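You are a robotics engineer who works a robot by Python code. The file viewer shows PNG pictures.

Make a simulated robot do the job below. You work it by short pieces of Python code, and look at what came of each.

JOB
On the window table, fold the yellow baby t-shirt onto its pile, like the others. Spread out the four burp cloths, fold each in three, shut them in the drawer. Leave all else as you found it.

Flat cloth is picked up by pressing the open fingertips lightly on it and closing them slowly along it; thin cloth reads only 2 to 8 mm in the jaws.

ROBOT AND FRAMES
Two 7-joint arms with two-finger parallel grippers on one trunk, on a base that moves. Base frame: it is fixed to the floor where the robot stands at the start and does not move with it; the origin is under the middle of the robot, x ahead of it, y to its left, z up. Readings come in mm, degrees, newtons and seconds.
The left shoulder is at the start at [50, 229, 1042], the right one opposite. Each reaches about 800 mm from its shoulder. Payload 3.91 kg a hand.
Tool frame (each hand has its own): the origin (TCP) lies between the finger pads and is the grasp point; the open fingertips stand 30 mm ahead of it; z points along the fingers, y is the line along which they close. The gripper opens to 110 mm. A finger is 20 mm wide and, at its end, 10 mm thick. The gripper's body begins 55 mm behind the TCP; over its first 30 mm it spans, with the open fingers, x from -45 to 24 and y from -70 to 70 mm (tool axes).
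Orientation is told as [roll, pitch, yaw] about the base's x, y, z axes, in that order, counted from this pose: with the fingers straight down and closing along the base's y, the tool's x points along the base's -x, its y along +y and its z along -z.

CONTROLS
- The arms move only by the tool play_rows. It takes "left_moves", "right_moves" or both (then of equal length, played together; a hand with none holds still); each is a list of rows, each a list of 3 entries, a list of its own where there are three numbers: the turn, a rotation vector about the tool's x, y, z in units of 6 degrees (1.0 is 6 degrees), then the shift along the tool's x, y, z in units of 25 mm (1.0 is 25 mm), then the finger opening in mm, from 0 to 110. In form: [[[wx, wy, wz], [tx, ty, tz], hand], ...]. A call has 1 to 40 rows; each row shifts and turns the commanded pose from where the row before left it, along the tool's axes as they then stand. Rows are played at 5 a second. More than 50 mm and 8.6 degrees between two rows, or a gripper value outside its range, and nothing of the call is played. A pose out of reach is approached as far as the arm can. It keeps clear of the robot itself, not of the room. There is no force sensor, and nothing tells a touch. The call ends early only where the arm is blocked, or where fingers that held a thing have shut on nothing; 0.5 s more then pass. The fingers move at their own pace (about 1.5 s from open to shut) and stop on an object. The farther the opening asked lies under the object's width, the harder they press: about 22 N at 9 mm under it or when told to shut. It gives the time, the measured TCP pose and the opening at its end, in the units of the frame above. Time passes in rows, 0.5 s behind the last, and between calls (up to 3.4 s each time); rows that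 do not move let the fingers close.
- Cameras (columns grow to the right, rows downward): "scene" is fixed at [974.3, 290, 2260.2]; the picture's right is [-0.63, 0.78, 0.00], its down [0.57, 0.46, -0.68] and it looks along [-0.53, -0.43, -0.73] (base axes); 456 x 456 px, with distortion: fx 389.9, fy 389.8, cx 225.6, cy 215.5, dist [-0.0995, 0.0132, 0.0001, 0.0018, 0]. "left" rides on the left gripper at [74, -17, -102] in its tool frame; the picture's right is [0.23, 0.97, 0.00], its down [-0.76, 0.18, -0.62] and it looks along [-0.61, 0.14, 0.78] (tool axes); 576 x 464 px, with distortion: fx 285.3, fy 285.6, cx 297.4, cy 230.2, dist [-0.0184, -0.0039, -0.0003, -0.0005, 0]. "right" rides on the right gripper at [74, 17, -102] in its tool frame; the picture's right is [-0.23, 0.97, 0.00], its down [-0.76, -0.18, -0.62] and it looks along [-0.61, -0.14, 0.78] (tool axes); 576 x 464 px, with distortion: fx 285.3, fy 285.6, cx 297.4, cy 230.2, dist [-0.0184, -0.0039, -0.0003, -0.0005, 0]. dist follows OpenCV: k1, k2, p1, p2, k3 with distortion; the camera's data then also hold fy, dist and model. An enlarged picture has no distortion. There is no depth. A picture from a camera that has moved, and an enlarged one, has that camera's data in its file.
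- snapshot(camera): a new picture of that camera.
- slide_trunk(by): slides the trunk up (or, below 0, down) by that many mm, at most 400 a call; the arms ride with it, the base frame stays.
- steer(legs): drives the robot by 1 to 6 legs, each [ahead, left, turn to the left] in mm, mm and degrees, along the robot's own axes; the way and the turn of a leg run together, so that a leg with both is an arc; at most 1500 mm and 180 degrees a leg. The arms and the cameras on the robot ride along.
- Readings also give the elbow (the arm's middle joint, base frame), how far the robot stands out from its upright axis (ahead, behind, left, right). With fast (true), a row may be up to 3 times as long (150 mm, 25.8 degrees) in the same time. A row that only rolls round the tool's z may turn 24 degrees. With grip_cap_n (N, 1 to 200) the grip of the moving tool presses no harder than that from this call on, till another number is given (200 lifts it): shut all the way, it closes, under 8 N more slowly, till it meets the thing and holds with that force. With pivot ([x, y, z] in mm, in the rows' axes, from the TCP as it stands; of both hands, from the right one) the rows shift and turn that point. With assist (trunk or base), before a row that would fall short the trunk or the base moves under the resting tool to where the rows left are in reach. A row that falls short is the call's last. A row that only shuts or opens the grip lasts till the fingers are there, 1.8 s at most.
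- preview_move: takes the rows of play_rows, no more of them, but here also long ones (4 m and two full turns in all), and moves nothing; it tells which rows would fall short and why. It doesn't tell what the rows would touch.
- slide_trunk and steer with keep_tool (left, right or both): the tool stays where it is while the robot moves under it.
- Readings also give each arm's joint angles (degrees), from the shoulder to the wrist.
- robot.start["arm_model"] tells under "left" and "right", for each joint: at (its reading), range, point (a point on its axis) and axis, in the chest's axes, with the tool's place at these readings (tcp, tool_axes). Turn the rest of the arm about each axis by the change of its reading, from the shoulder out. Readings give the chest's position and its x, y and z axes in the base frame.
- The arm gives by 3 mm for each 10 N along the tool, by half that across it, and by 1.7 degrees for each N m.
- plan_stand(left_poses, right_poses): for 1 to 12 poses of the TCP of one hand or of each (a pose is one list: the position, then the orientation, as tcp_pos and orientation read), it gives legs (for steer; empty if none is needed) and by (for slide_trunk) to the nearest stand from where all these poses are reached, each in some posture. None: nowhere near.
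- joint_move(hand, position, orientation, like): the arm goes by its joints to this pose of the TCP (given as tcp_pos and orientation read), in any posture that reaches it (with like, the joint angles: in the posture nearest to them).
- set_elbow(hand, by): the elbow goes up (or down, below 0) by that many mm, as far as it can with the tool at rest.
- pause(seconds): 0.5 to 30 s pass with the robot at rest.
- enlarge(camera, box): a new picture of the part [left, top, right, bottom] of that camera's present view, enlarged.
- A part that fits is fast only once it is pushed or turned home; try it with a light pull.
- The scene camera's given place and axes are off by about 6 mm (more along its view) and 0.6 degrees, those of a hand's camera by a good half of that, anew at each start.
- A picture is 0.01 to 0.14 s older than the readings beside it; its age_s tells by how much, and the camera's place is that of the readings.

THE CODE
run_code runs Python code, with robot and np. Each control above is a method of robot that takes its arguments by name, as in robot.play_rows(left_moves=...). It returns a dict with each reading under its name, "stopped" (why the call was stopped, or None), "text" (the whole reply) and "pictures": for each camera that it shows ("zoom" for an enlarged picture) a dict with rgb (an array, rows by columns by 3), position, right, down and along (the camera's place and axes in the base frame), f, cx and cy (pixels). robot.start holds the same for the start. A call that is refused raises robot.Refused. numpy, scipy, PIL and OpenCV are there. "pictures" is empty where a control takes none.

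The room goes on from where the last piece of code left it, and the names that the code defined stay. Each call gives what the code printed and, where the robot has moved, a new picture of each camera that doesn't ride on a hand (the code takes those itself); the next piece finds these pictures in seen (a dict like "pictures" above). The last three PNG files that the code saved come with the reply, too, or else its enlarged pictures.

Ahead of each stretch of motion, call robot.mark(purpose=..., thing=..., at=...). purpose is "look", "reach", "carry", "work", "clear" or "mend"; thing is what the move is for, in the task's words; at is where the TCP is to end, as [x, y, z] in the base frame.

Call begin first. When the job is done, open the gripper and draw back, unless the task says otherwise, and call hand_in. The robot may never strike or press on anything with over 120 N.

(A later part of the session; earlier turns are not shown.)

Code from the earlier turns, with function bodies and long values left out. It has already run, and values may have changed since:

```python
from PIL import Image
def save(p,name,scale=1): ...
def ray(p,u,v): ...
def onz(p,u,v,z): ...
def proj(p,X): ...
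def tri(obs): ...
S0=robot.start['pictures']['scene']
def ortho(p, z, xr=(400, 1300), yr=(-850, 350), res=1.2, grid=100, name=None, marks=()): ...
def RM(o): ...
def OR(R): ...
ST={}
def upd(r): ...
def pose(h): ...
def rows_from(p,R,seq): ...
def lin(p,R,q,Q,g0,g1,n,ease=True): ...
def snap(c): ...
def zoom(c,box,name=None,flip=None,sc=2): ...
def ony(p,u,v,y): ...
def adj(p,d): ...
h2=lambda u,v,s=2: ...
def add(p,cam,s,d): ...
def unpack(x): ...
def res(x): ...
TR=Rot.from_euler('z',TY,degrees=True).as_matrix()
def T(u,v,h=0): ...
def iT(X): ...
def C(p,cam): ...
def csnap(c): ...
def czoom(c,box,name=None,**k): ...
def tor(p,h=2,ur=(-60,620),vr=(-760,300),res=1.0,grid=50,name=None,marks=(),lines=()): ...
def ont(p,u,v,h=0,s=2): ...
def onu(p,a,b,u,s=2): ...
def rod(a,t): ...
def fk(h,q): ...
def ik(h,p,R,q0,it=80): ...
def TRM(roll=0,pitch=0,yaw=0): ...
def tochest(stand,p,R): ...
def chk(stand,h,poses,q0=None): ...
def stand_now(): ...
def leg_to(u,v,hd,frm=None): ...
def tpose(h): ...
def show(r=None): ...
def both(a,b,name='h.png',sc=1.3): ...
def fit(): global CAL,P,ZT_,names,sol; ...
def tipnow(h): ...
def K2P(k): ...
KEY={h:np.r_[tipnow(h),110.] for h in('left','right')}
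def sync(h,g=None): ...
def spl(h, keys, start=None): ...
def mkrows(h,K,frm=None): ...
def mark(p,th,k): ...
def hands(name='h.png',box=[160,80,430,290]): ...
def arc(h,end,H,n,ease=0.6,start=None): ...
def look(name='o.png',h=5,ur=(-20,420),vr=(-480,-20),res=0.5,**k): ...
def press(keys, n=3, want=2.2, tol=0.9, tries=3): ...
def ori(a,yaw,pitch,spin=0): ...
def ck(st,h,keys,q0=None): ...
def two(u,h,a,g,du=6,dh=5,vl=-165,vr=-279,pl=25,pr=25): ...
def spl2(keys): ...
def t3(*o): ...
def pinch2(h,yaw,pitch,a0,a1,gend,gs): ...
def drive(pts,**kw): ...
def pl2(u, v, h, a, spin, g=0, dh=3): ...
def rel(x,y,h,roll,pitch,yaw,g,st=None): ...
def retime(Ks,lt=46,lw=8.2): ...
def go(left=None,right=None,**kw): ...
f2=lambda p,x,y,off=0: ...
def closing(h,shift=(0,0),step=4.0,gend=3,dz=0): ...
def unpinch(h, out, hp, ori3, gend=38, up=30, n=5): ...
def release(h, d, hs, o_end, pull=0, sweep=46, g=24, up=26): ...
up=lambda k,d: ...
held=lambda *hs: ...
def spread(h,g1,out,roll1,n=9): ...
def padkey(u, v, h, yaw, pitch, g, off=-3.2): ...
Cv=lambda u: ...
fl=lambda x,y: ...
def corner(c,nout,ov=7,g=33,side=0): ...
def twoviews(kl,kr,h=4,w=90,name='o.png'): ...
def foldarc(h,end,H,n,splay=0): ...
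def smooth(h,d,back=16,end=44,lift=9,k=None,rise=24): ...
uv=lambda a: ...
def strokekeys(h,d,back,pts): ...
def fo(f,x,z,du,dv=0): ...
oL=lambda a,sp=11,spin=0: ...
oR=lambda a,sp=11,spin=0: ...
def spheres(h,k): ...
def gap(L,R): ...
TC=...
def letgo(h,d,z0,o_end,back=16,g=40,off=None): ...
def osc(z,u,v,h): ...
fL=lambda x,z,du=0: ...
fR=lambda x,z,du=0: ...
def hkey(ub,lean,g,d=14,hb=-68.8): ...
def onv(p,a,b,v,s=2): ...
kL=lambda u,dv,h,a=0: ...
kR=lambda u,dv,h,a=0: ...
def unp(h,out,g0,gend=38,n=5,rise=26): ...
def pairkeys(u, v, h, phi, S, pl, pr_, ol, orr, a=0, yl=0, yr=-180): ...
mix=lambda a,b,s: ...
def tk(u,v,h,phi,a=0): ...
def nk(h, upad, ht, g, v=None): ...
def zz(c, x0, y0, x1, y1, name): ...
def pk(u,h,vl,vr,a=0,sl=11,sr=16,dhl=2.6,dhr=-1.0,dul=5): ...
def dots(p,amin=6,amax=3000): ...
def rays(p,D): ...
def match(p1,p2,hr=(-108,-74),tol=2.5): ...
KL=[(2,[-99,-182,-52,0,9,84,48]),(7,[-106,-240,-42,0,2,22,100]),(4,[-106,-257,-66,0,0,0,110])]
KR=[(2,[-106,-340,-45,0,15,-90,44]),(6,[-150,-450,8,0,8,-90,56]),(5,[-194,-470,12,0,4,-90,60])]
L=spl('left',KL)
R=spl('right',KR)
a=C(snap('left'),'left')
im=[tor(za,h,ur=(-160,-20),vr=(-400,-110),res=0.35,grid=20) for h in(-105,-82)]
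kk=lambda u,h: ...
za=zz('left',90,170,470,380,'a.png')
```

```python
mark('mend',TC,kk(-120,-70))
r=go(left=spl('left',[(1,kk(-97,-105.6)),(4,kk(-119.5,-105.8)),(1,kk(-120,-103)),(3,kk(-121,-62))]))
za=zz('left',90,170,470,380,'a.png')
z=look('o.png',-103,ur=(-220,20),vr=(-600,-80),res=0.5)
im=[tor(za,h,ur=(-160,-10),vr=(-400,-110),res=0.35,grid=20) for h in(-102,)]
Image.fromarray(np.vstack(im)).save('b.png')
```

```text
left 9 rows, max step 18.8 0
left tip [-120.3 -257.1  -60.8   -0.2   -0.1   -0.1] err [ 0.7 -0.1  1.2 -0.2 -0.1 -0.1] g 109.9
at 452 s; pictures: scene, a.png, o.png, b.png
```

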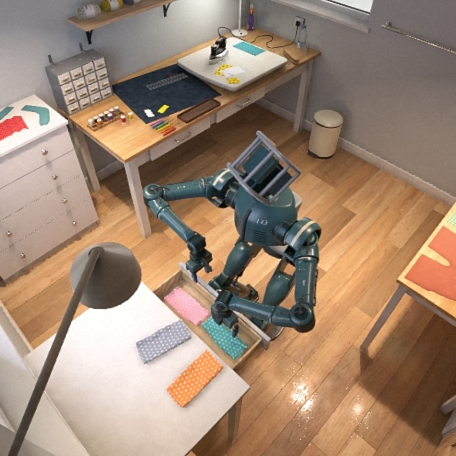

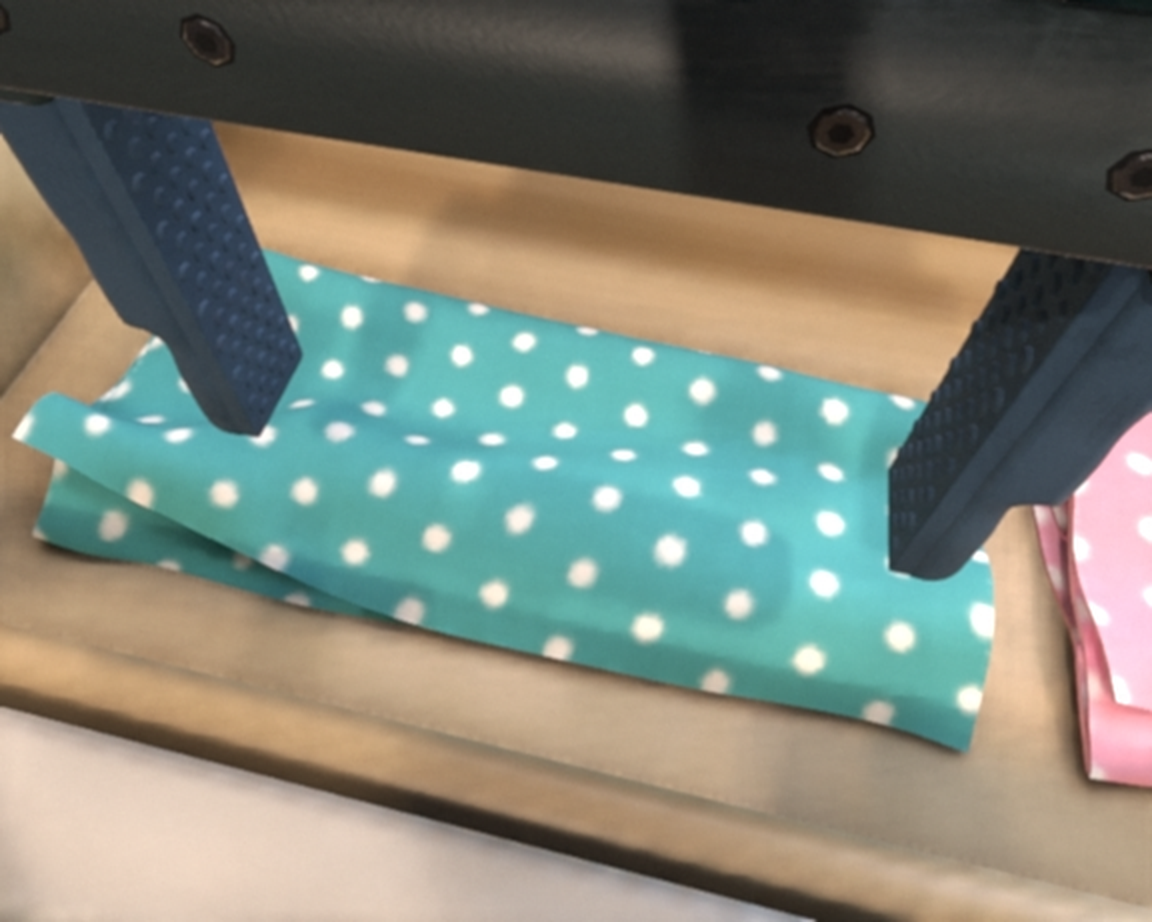

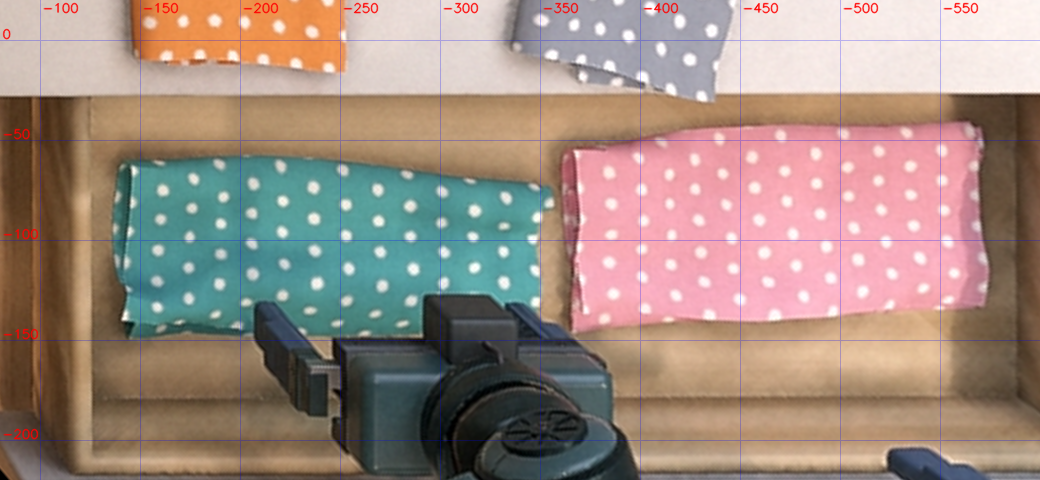

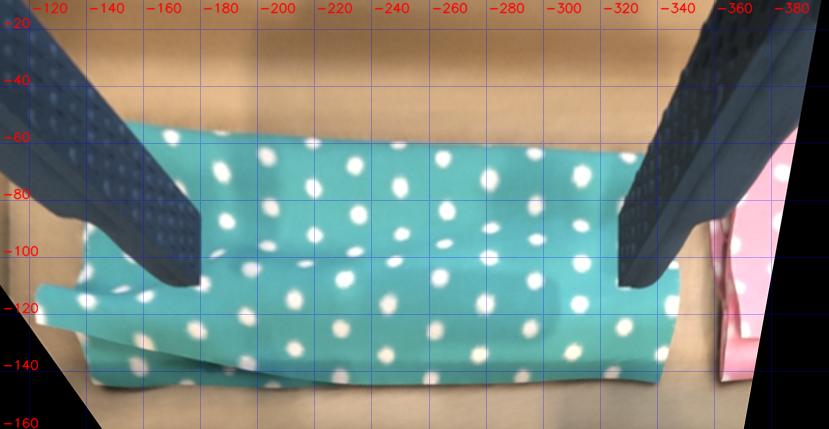

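```python
c=np.array([T(u,v,h) for u in(-150,-50) for v in(-380,-120) for h in(-110,-70)]);q=proj(C(S0,'scene'),c)
cx,cy=q.mean(0);zs=czoom('scene',[cx-34,cy-34,cx+34,cy+34],'s.png')
def sh(p,d):
    p=dict(p);p['position']=p['position']+TR@np.array(d,float);return p
best=[]
for dv in np.arange(-5,5.1,1):
    M=match(sh(za,[-7,dv,-2.5]),zs,hr=(-108,-72),tol=1.2);best.append((len(M),dv))
print(best)
dv=max(best)[1]
M=match(sh(za,[-7,dv,-2.5]),zs,hr=(-108,-72),tol=1.6);M=M[np.lexsort((M[:,0],np.round(M[:,1]/15.3+0.3)))];print(M.round(1))
```

```text
[(18, np.float64(-5.0)), (64, np.float64(-4.0)), (64, np.float64(-3.0)), (63, np.float64(-2.0)), (18, np.float64(-1.0)), (21, np.float64(0.0)), (19, np.float64(1.0)), (16, np.float64(2.0)), (15, np.float64(3.0)), (12, np.float64(4.0)), (17, np.float64(5.0))]
[[-128.  -344.   -94.4    0.9    3.    11. ]
 [-120.1 -330.2  -99.8    0.1   15.    13. ]
 [-100.3 -324.5  -86.7    0.5   39.    17. ]
 [ -77.2 -331.1  -98.1    0.5   56.    25. ]
 [-125.5 -314.8 -100.     0.4   11.    15. ]
 [-112.3 -315.3  -98.6    0.    25.    18. ]
 [ -97.8 -315.6 -101.4    0.1   37.    24. ]
 [ -83.5 -315.   -97.7    0.1   52.    29. ]
 [-119.2 -299.1  -96.5    0.1   23.    20. ]
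 [-104.4 -299.9  -98.2    0.    35.    27. ]
 [ -90.7 -300.  -101.4    0.2   43.    32. ]
 [ -74.6 -299.5  -99.6    0.1   63.    36. ]
 [-141.7 -280.7 -102.7    0.1    7.    21. ]
 [-127.6 -282.5  -95.2    0.1   18.    23. ]
 [-111.9 -283.9  -95.7    0.2   33.    30. ]
 [ -97.9 -284.6 -102.4    0.    41.    34. ]
 [ -82.4 -284.1 -101.     0.    59.    40. ]
 [ -68.1 -284.2 -104.6    0.7   68.    44. ]
 [-135.2 -265.7  -98.3    0.1   13.    28. ]
 [-119.7 -267.5  -93.7    0.    28.    31. ]
 [-104.8 -268.7 -100.     0.1   40.    37. ]
 [ -90.8 -269.4 -104.2    0.1   51.    42. ]
 [ -74.4 -268.2 -101.8    0.1   67.    48. ]
 [-141.7 -248.3 -103.2    0.1   10.    33. ]
 [-127.7 -250.4  -95.4    0.1   26.    35. ]
 [-121.2 -243.8  -76.     0.3   44.    35. ]
 [-112.3 -252.1  -97.5    0.    38.    41. ]
 [ -98.4 -253.4 -105.2    0.1   48.    45. ]
 [ -82.7 -252.9 -104.2    0.    62.    51. ]
 [ -66.2 -251.9 -107.1    0.5   70.    57. ]
 [-134.  -233.5  -99.6    0.1   22.    39. ]
 [-119.2 -235.8  -95.8    0.    36.    43. ]
 [-113.9 -230.7  -80.     0.1   54.    43. ]
 [-105.4 -237.3 -103.8    0.    44.    49. ]
 [ -98.5 -229.8  -81.9    0.5   66.    49. ]
 [ -90.5 -238.  -106.9    0.1   57.    54. ]
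 [ -74.2 -237.1 -105.4    0.1   69.    60. ]
 [-125.5 -218.8  -96.7    0.    34.    46. ]
 [-111.2 -221.1 -100.9    0.1   45.    52. ]
 [ -97.3 -222.1 -107.6    0.    54.    58. ]
 [ -88.4 -215.4  -82.3    1.3   73.    58. ]
 [ -81.4 -222.1 -106.5    0.1   66.    65. ]
 [-143.7 -198.9 -105.9    0.1   16.    50. ]
 [-130.  -201.7  -99.5    0.1   31.    53. ]
 [-123.6 -205.1  -72.6    0.8   58.    47. ]
 [-115.1 -204.1  -97.2    0.    49.    55. ]
 [-102.4 -206.3 -105.5    0.2   55.    62. ]
 [ -87.8 -206.7 -107.     0.    65.    67. ]
 [ -80.1 -200.8  -84.5    1.1   75.    67. ]
 [ -72.  -206.6 -103.9    0.1   73.    73. ]
 [-135.4 -185.7  -97.5    0.2   29.    56. ]
 [-120.  -187.8  -97.4    0.    42.    59. ]
 [-106.8 -190.  -102.5    0.1   58.    66. ]
 [ -92.9 -191.2 -106.7    0.1   64.    71. ]
 [ -78.3 -191.4 -102.8    0.    72.    76. ]
 [ -62.9 -190.1 -105.9    0.1   75.    81. ]
 [-139.2 -167.8  -97.7    0.2   30.    61. ]
 [-126.  -171.1  -93.5    0.2   46.    63. ]
 [ -68.4 -175.5  -99.9    0.1   76.    83. ]
 [-144.8 -161.  -105.3    0.3   24.    64. ]
 [-133.9 -162.3  -79.9    1.3   50.    61. ]
 [-129.2 -154.6  -89.9    0.2   50.    68. ]
 [-119.7 -157.8 -101.2    0.2   53.    74. ]
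 [-137.1 -143.  -101.9    0.7   32.    72. ]
 [-133.7 -139.5  -90.2    1.5   47.    72. ]
 [-123.2 -144.7 -102.8    1.4   50.    77. ]
 [-112.  -142.5 -103.3    0.9   60.    80. ]
 [-109.9 -139.3 -107.4    0.5   60.    84. ]]
at 452 s; pictures: s.png
```

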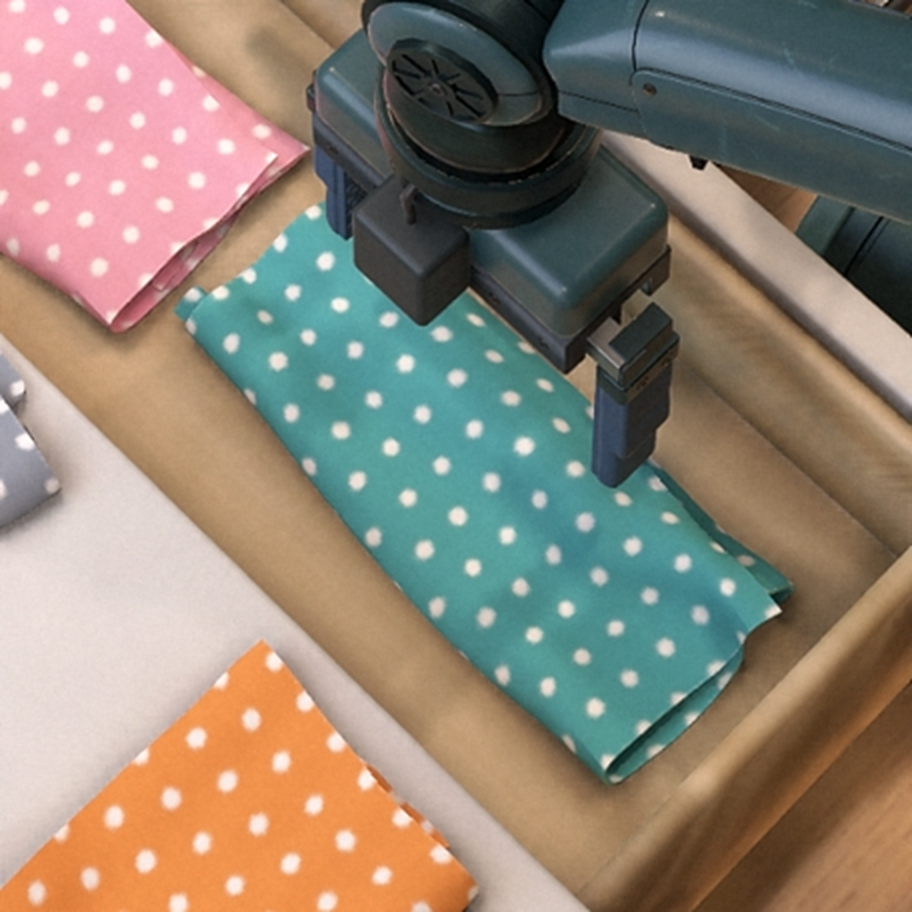

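```python
def szoom(u,v,h,w,name):
    x,y=np.ravel(proj(C(S0,'scene'),np.array([T(u,v,h)])));return czoom('scene',[x-w,y-w,x+w,y+w],name)
z1=szoom(-105,-345,-102,14,'a.png');z2=szoom(-103,-140,-102,14,'b.png')
z3=zz('left',330,240,480,370,'c.png')
```

```text
at 452 s; pictures: a.png, b.png, c.png
```

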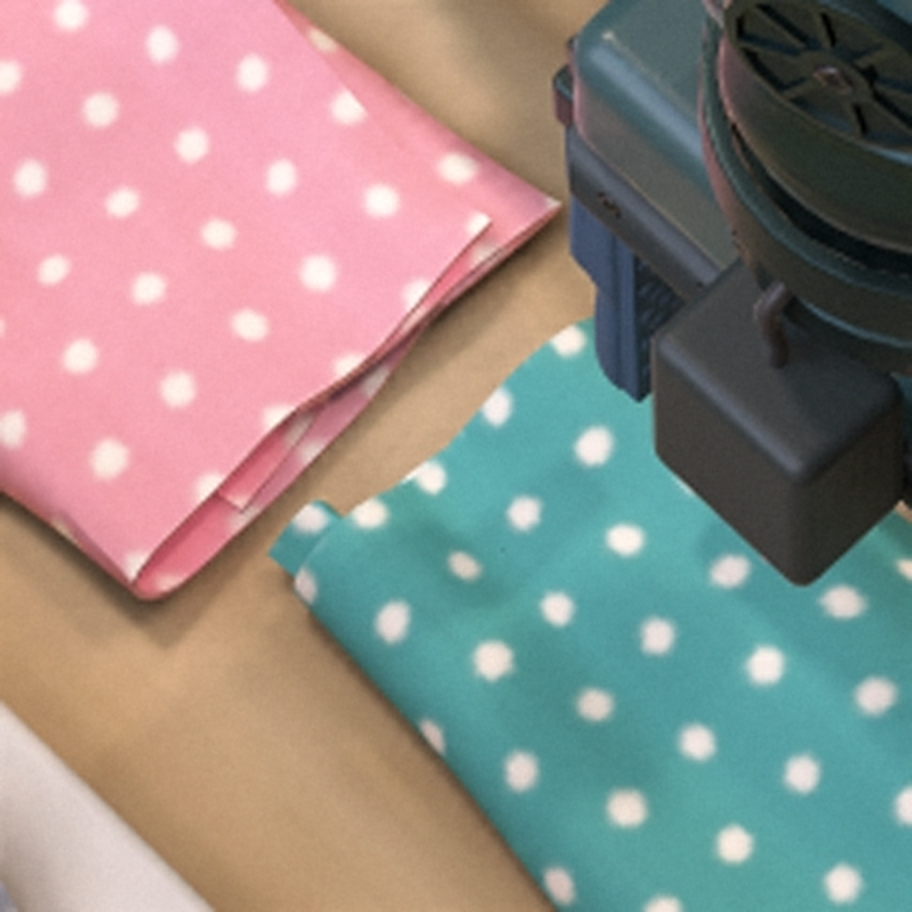

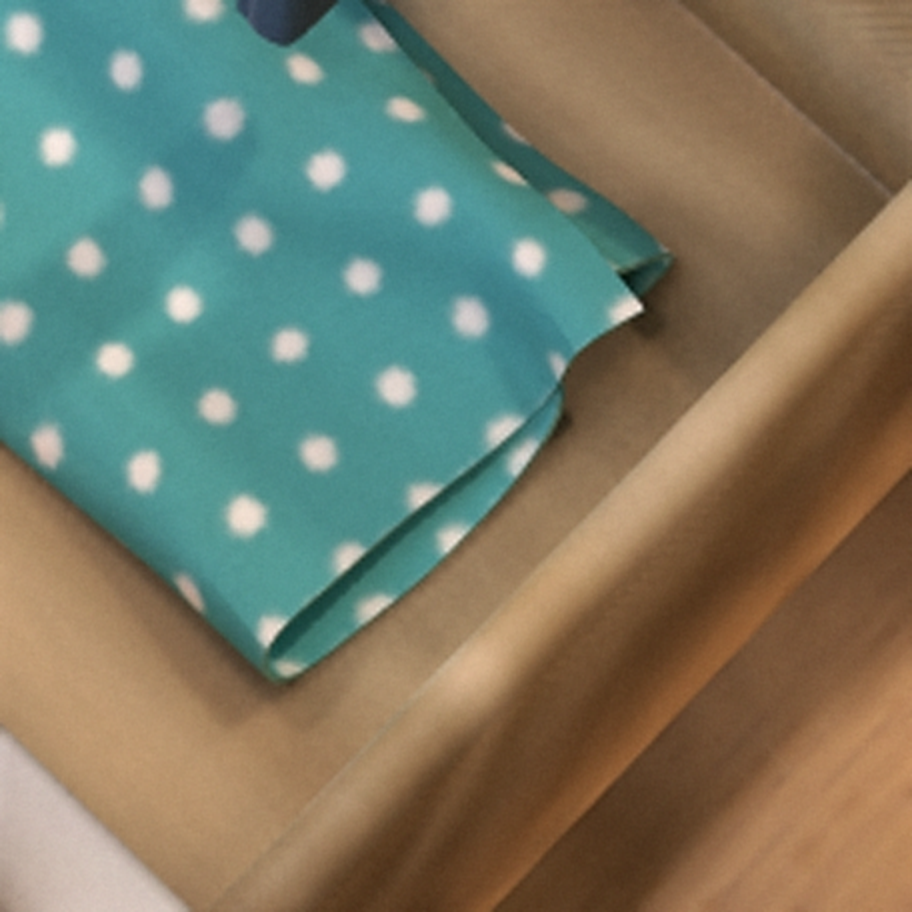

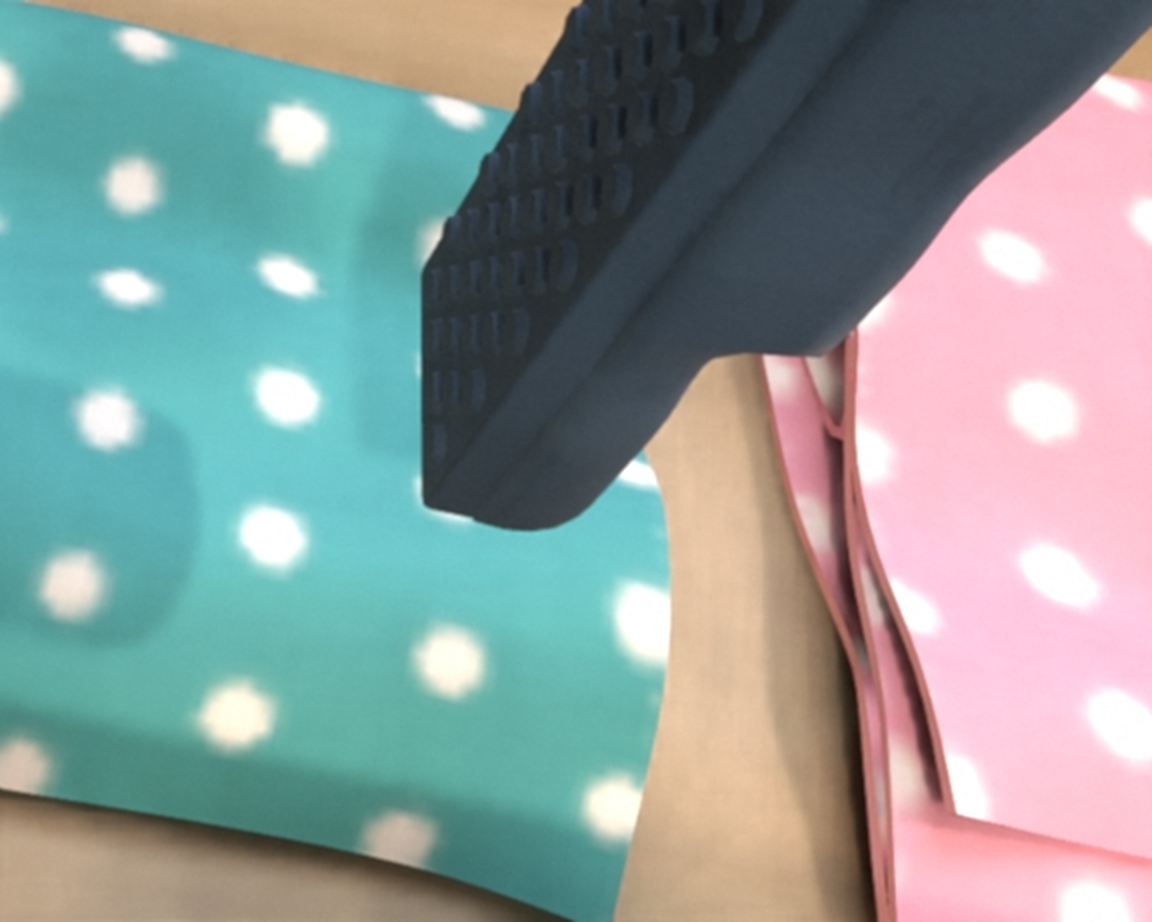

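```python
b=C(snap('right'),'right');Image.fromarray(b['rgb'][::-1,::-1]).resize((1152,928),Image.LANCZOS).save('a.png')
im=[tor(b,h,ur=(-270,-130),vr=(-640,-380),res=0.35,grid=20) for h in(-26,-32)]
Image.fromarray(np.vstack(im)).save('o.png')
```

```text
at 452 s; pictures: a.png, o.png
```

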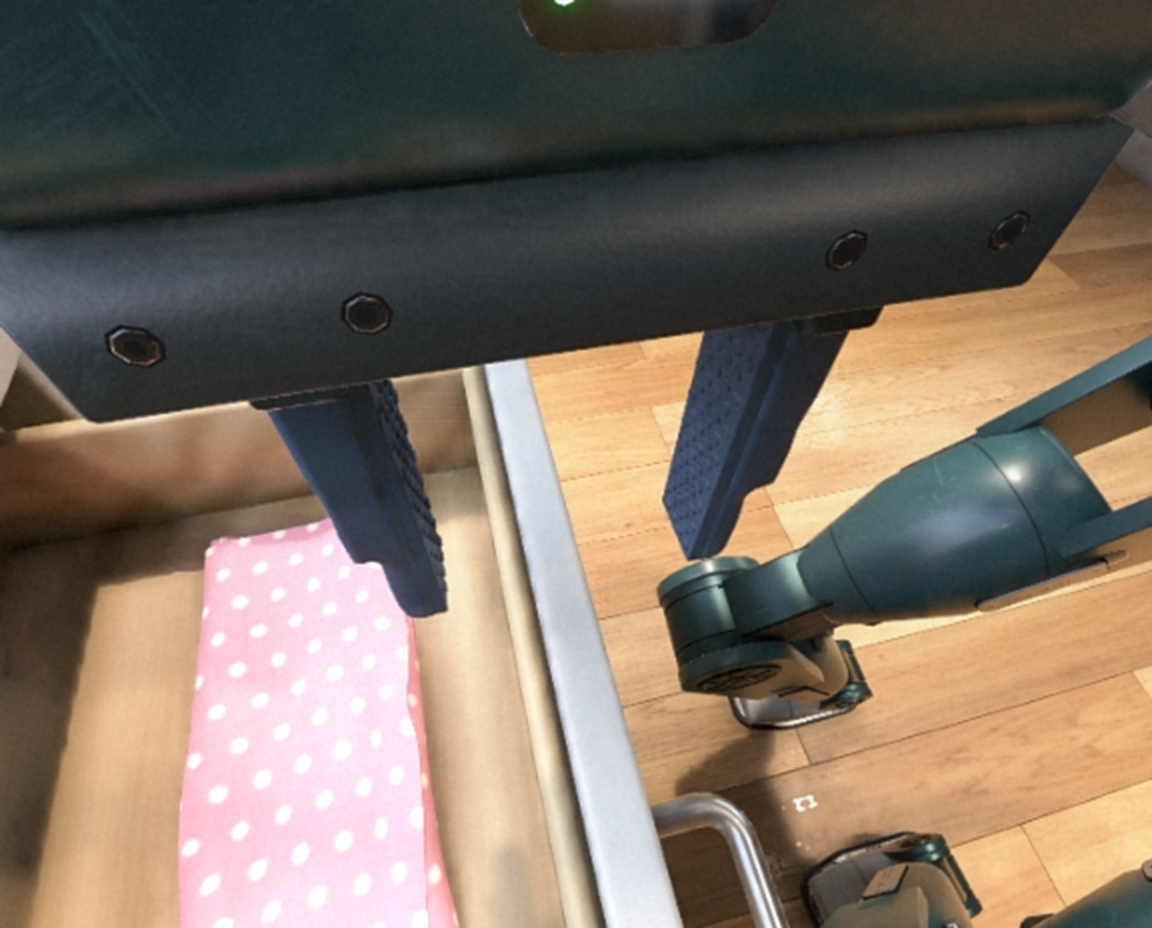

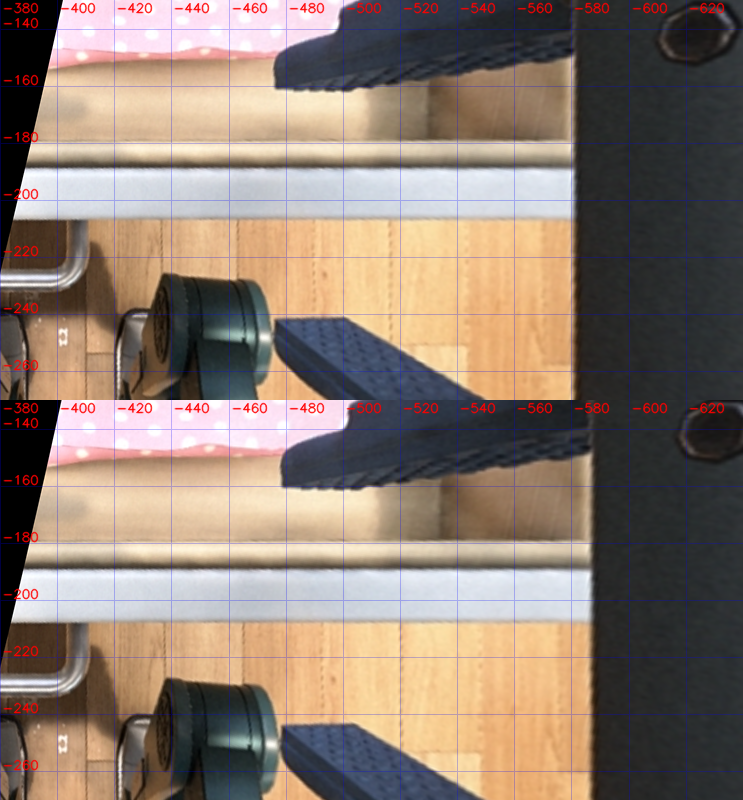

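```python
kw=[-62,-105,-60,0,0,0,44]
mark('reach','drawer',kw)
r=go(left=spl('left',[(3,[-112,-235,-16,0,0,0,90]),(4,[-72,-135,-2,0,0,0,54]),(3,[-62,-105,-14,0,0,0,44])]))
a=C(snap('left'),'left');Image.fromarray(a['rgb'][::-1,::-1]).resize((1152,928),Image.LANCZOS).save('a.png')
tor(a,-28,ur=(-200,20),vr=(-220,0),res=0.3,grid=20,name='o.png');
```

```text
left 10 rows, max step 32.5 0
left tip [ -61.3 -105.3  -13.7    0.     0.3   -0.2] err [ 0.7 -0.3  0.3  0.   0.3 -0.2] g 43.9
at 454 s; pictures: scene, a.png, o.png
```

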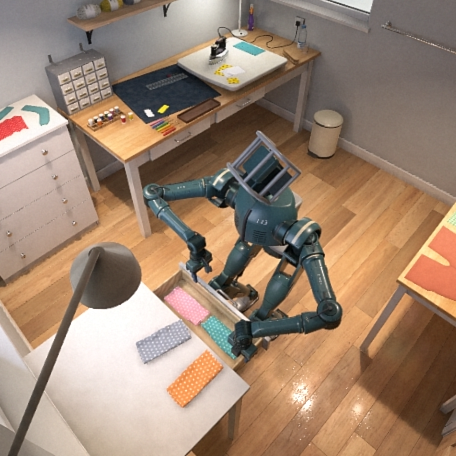

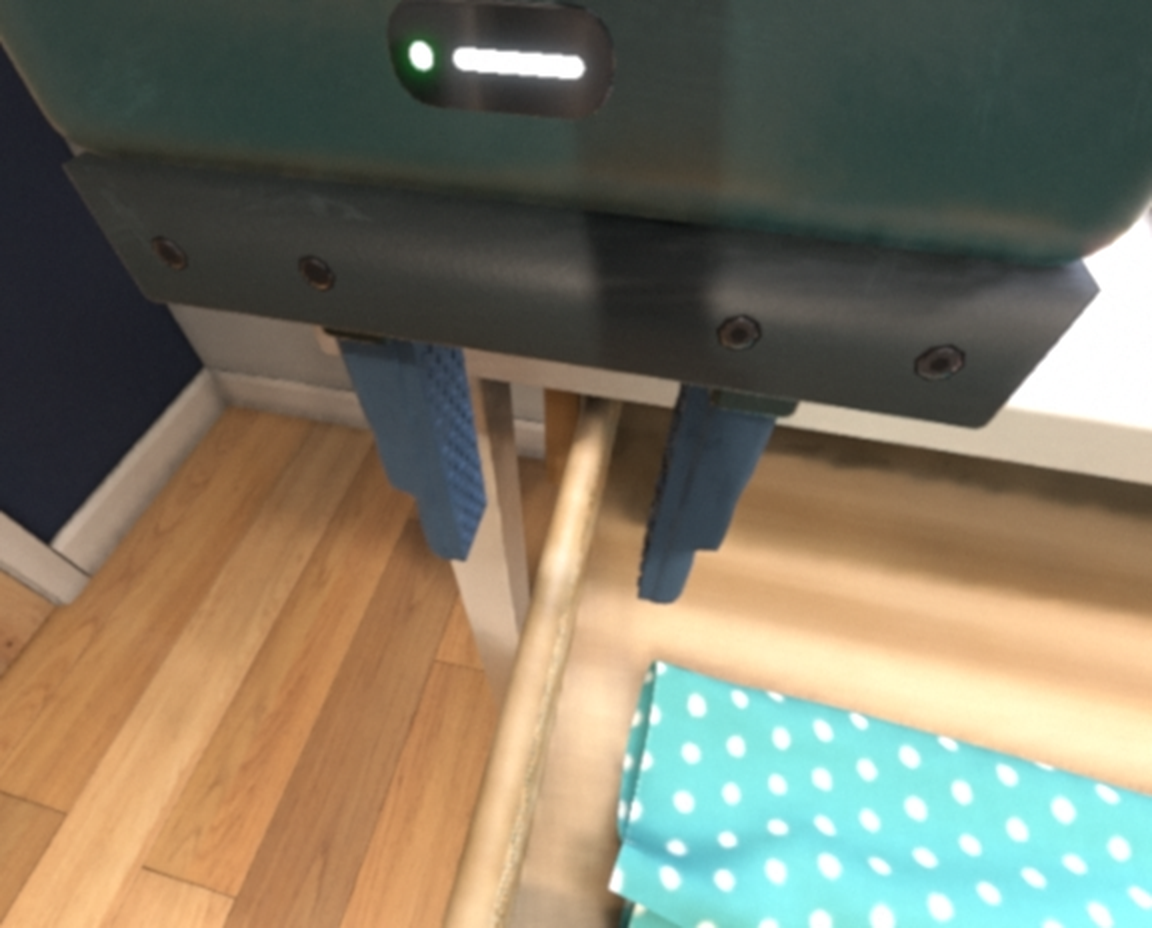

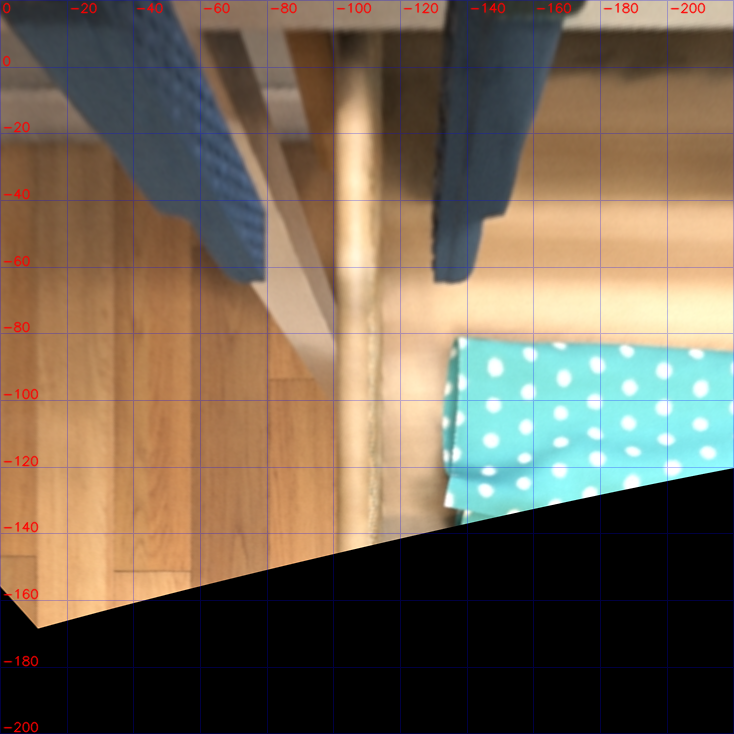

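```python
kw=[-62,-107,-62,0,0,0,30]
mark('reach','drawer',kw)
L=np.vstack([spl('left',[(4,kw)]),[kw[:6]+[0]]])
r=go(left=L)
if ST['left_grip_width']>6:
    ke=[-172,-107,-62,0,0,0,0];mark('work','drawer',ke)
    r=go(left=spl('left',[(12,ke)]))
a=C(snap('left'),'left');Image.fromarray(a['rgb'][::-1,::-1]).resize((1152,928),Image.LANCZOS).save('a.png')
z=look('o.png',-103,ur=(-360,20),vr=(-640,-60),res=0.6)
```

```text
left 5 rows, max step 14.3 0
left tip [ -61.7 -102.9  -62.3   -0.1    0.1    0.2] err [ 0.3  4.1 -0.3 -0.1  0.1  0.2] g 9.8
left 12 rows, max step 11.4 0
left tip [-164.9 -103.   -63.1   -0.1   -0.8    0.3] err [ 7.1  4.  -1.1 -0.1 -0.8  0.3] g 9.8
at 459 s; pictures: scene, a.png, o.png
```

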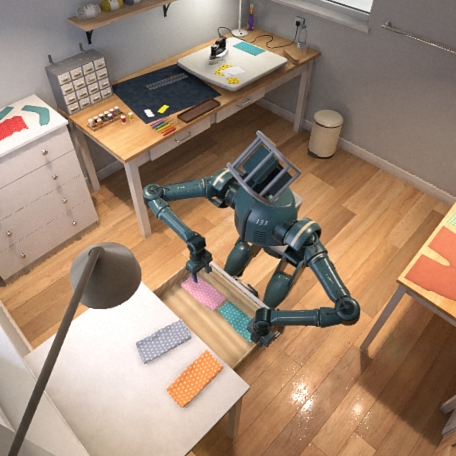

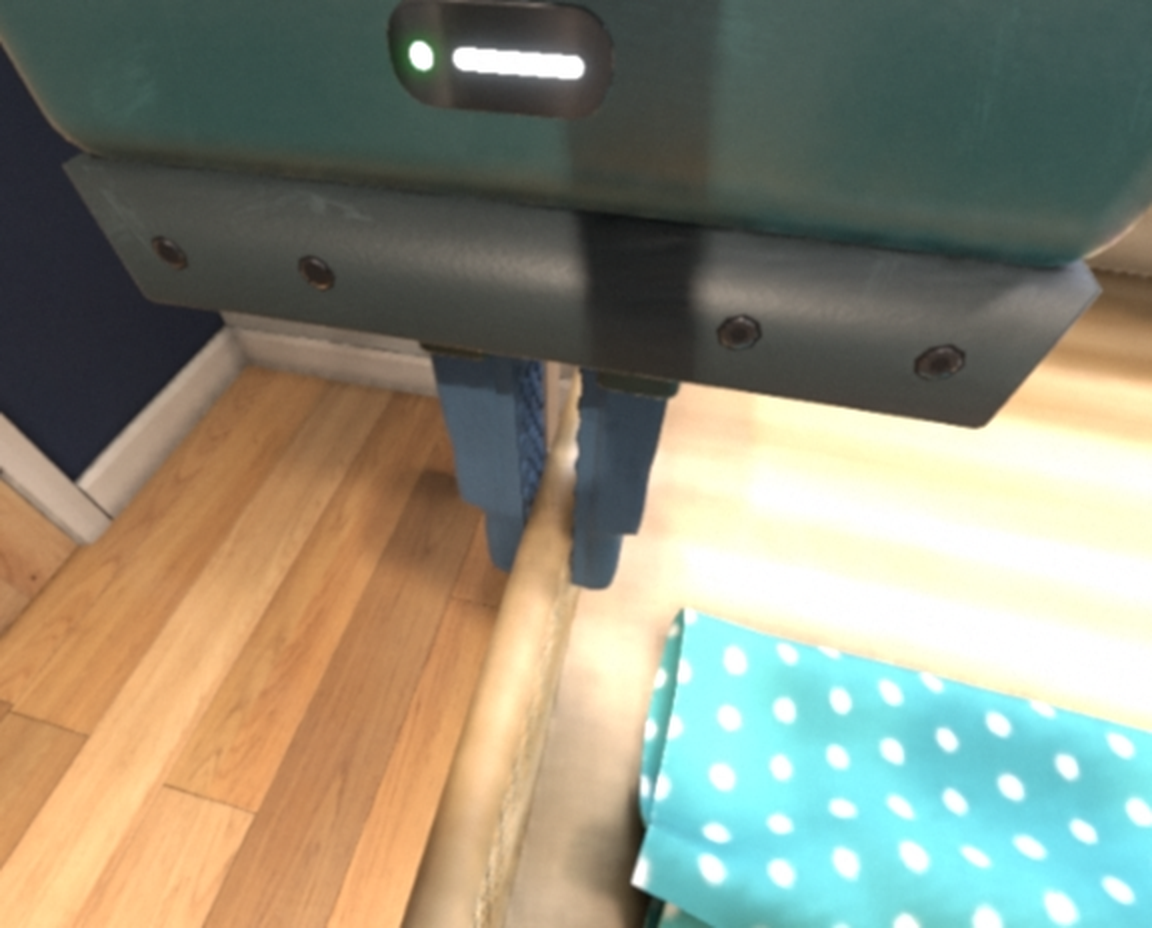

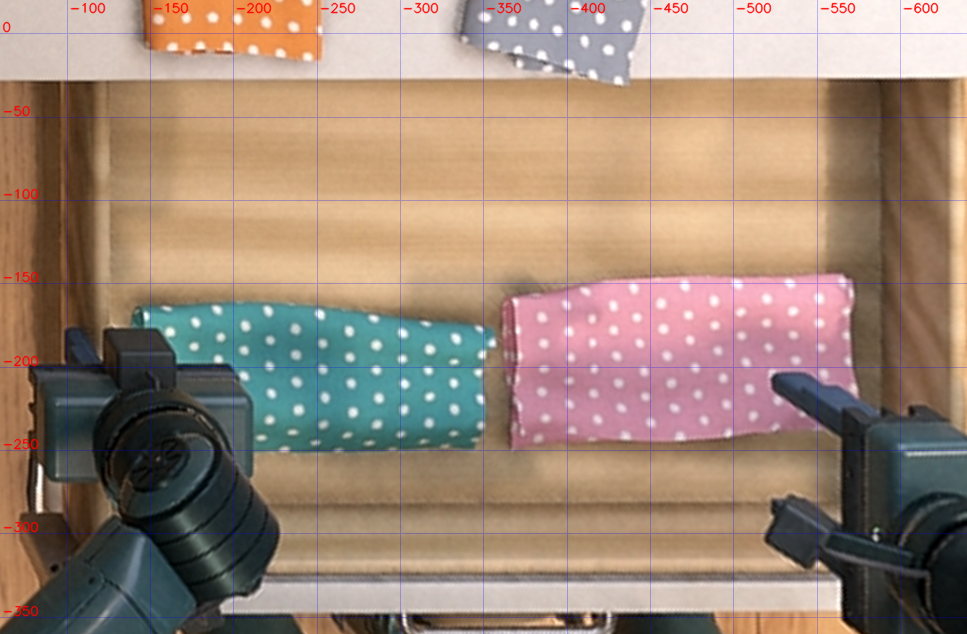

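```python
print('back wall',[ont(a,*fl(x,y),h=-106).round() for x,y in[(1100,270),(1148,278)]])
k=np.r_[tipnow('left')[:3],0,0,0,0]
L=np.vstack([[k],[np.r_[k[:6],20]],[np.r_[k[:6],36]],spl('left',[(3,[-166,-108,-14,0,0,0,44]),(4,[-170,-170,-5,0,0,0,80]),(4,[-176,-225,-30,0,0,0,110])],start=np.r_[k[:6],36])])
kr=[-160,-470,-66,35,0,0,100]
R=spl('right',[(5,[-180,-480,10,10,2,-52,80]),(9,kr)])
print(gap(L,R));print(K2P(np.array(kr,float))[0],iT(K2P(np.array(kr,float))[0]))
ck(stand_now(),'right',[kr])
```

```text
back wall [array([ 104., -359., -106.]), array([ 103., -384., -106.])]
[206 209 215 222 226 232 237 231 216 204 192 178 167 162]
[ 326.7 -410.7  739.9] [-160.  -487.2  -41.4]
   right [-160. -470.  -66.   35.    0.    0.] err 0 [  84   50 -112  117  -89   36 -120] wrist [ 368. -199. -146.] elb [ 261. -455.  -31.]
at 459 s; pictures: none, as the robot has not moved
```

```python
kr=[-150,-452,-60,35,0,0,38]
R=spl('right',[(6,[-175,-470,6,10,2,-50,50]),(8,kr)])
print(gap(L,R))
mark('clear','drawer',L[-1])
r=go(left=L,right=R)
b=C(snap('right'),'right');Image.fromarray(b['rgb'][::-1,::-1]).resize((1152,928),Image.LANCZOS).save('a.png')
q=proj(b,np.array([T(u,-348,h) for u in(-260,-165) for h in(-112,-85)]));print(q)
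```

```text
[205 205 206 206 206 211 214 212 199 186 174 160 149 144]
left 15 rows, max step 19.1 0
right 15 rows, max step 12.7 7.9
left tip [-175.3 -225.8  -29.7    0.2    0.    -0.1] err [ 0.7 -0.8  0.3  0.2  0.  -0.1] g 109.7
right tip [-148.5 -451.2  -59.9   34.9   -0.1   -0. ] err [ 1.5  0.8  0.1 -0.1 -0.1 -0. ] g 37.7
[[ 352.4  -97.7]
 [ 390.6 -118.9]
 [ 366.8   82.7]
 [ 396.1   84.4]]
at 463 s; pictures: scene, a.png
```

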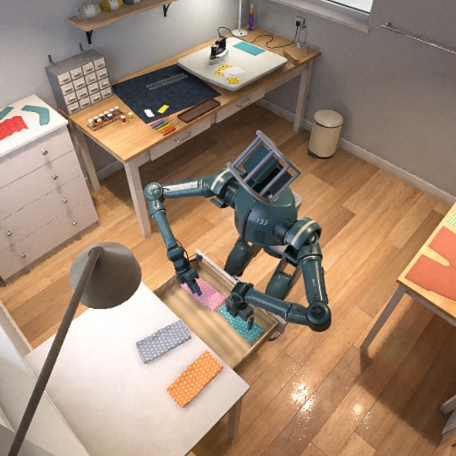

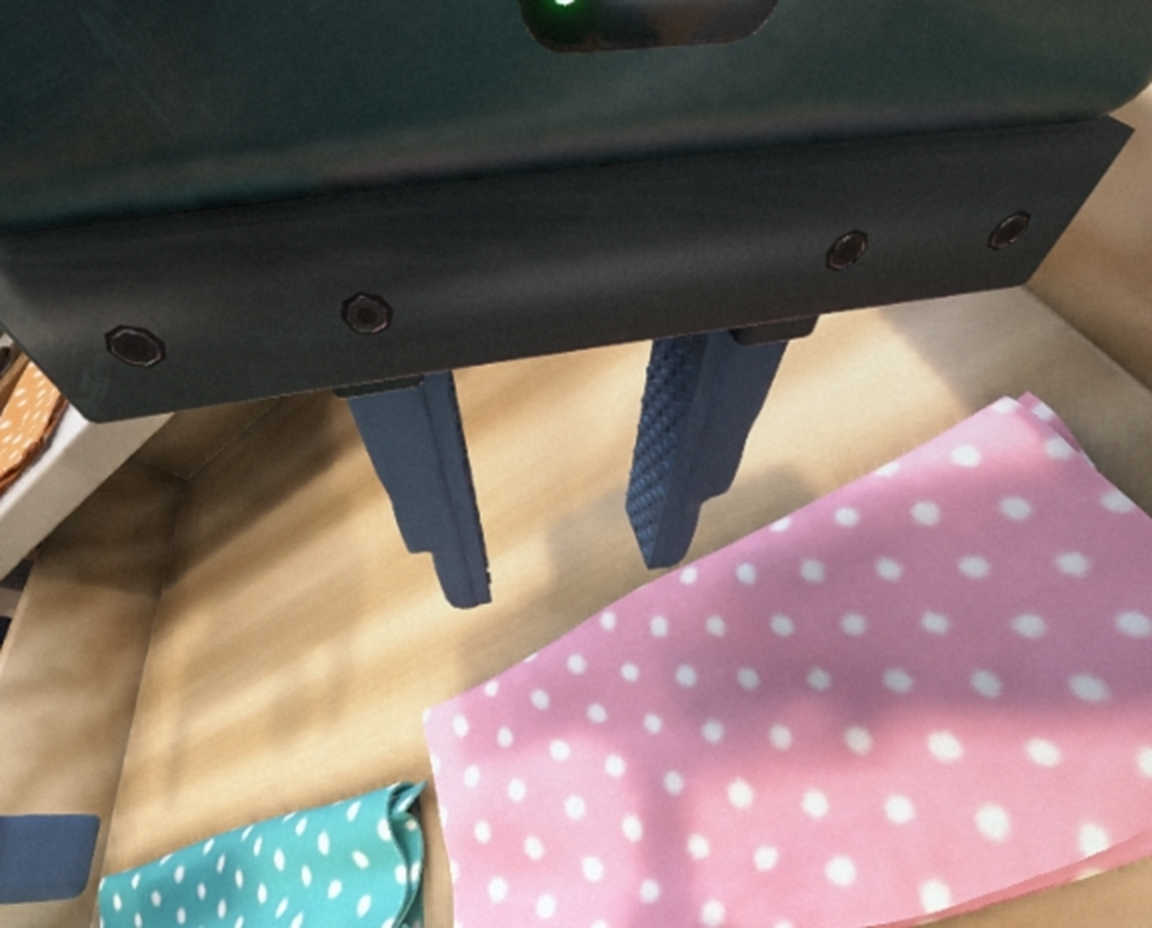

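```python
zr=zz('right',150,375,260,463,'a.png')
```

```text
at 463 s; pictures: a.png
```

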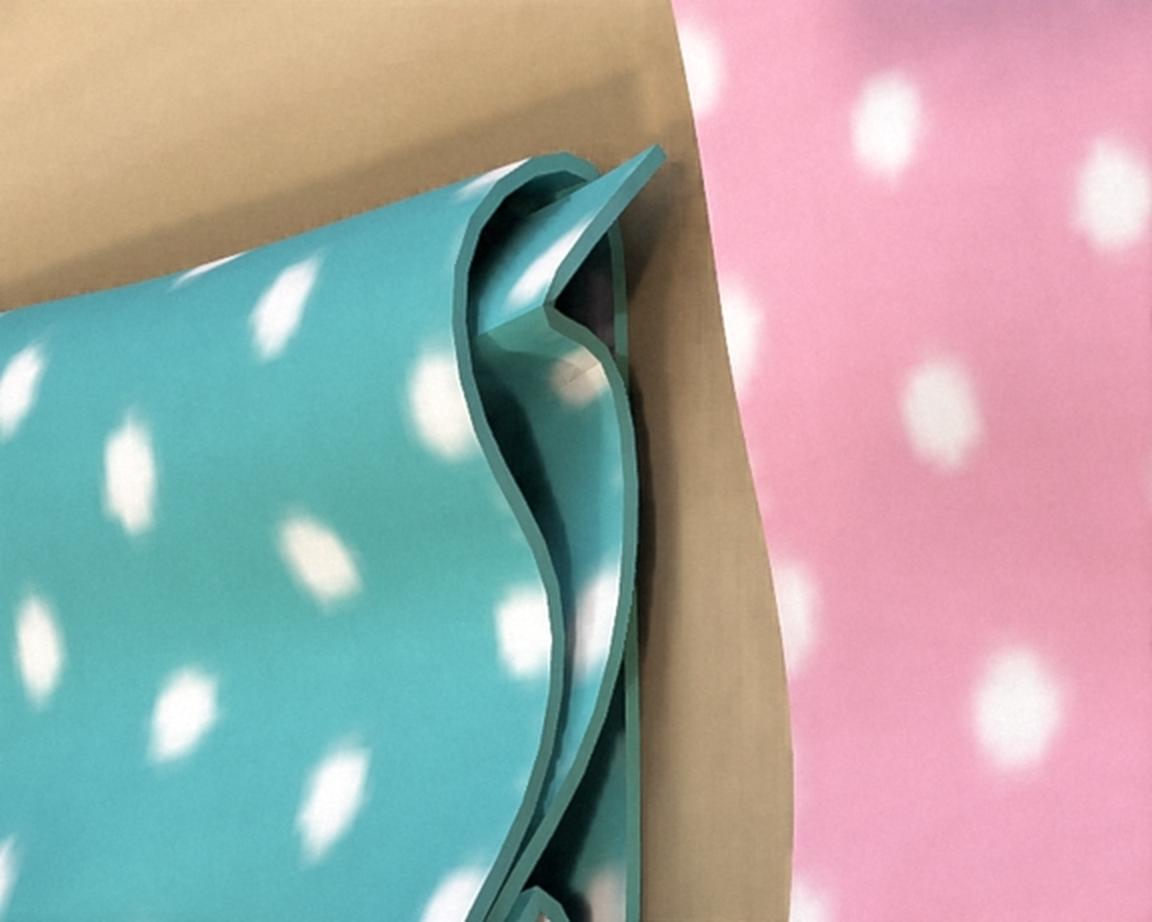

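```python
kr=[-200,-446,-62,35,0,0,38]
mark('look',TC,kr)
r=go(right=spl('right',[(3,kr)]))
b=C(snap('right'),'right')
q=proj(b,np.array([T(u,-348,h) for u in(-262,-168) for h in(-112,-85)]));c=q.mean(0);w=(q.max(0)-q.min(0)).max()/2
zr=czoom('right',[c[0]-w*1.24,max(0,c[1]-w),c[0]+w*1.24,max(0,c[1]-w)+2*w],'a.png')
```

```text
right 3 rows, max step 20.5 0
right tip [-199.3 -445.8  -61.8   34.9   -0.1   -0. ] err [ 0.7  0.2  0.2 -0.1 -0.1 -0. ] g 37.7
at 464 s; pictures: scene, a.png
```

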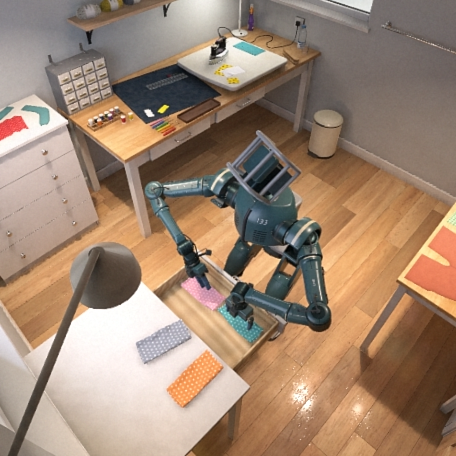

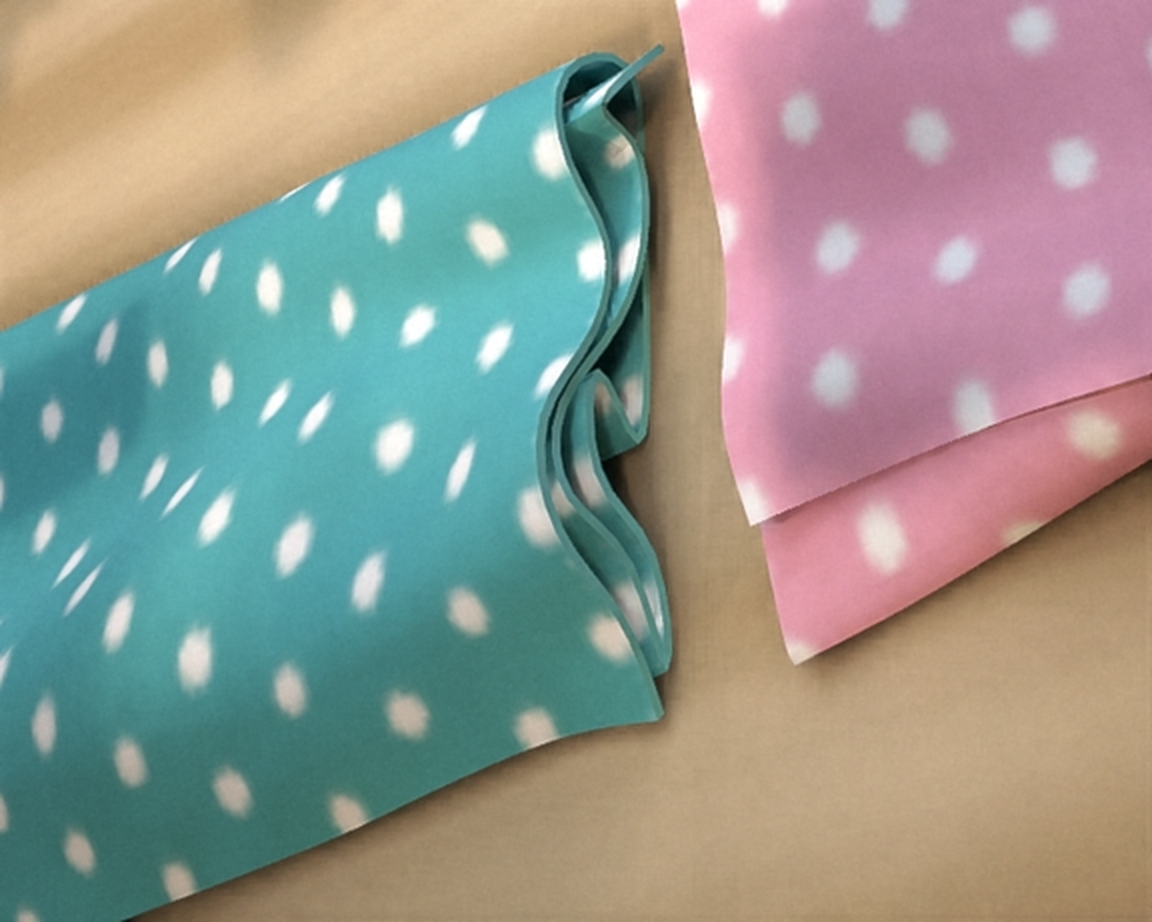

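```python
k1=[-167,-260,-80,0,0,-5,110];k2=[-167,-260,-105.5,0,0,-5,110]
L=spl('left',[(3,k1)]);print(gap(np.vstack([L,[k2]]),[KEY['right']]))
mark('mend',TC,k2)
r=go(left=L)
a=zz('left',90,170,470,420,'a.png')
y=RM(k2[3:6])[:2,1];x=RM(k2[3:6])[:2,0];g=56
ls=[[np.array(k2[:2])+s*y*a_+x*b_ for a_,b_ in((g,-10),(g,10),(g+9,10),(g+9,-10),(g,-10))] for s in(1,-1)]
tor(a,-100,ur=(-260,-120),vr=(-400,-110),res=0.35,grid=20,lines=ls,name='o.png');
```

```text
[126 112 103 108]
left 3 rows, max step 25.1 0
left tip [-166.8 -260.3  -80.2    0.1    0.1   -5. ] err [ 0.2 -0.3 -0.2  0.1  0.1 -0. ] g 109.7
at 465 s; pictures: scene, a.png, o.png
```

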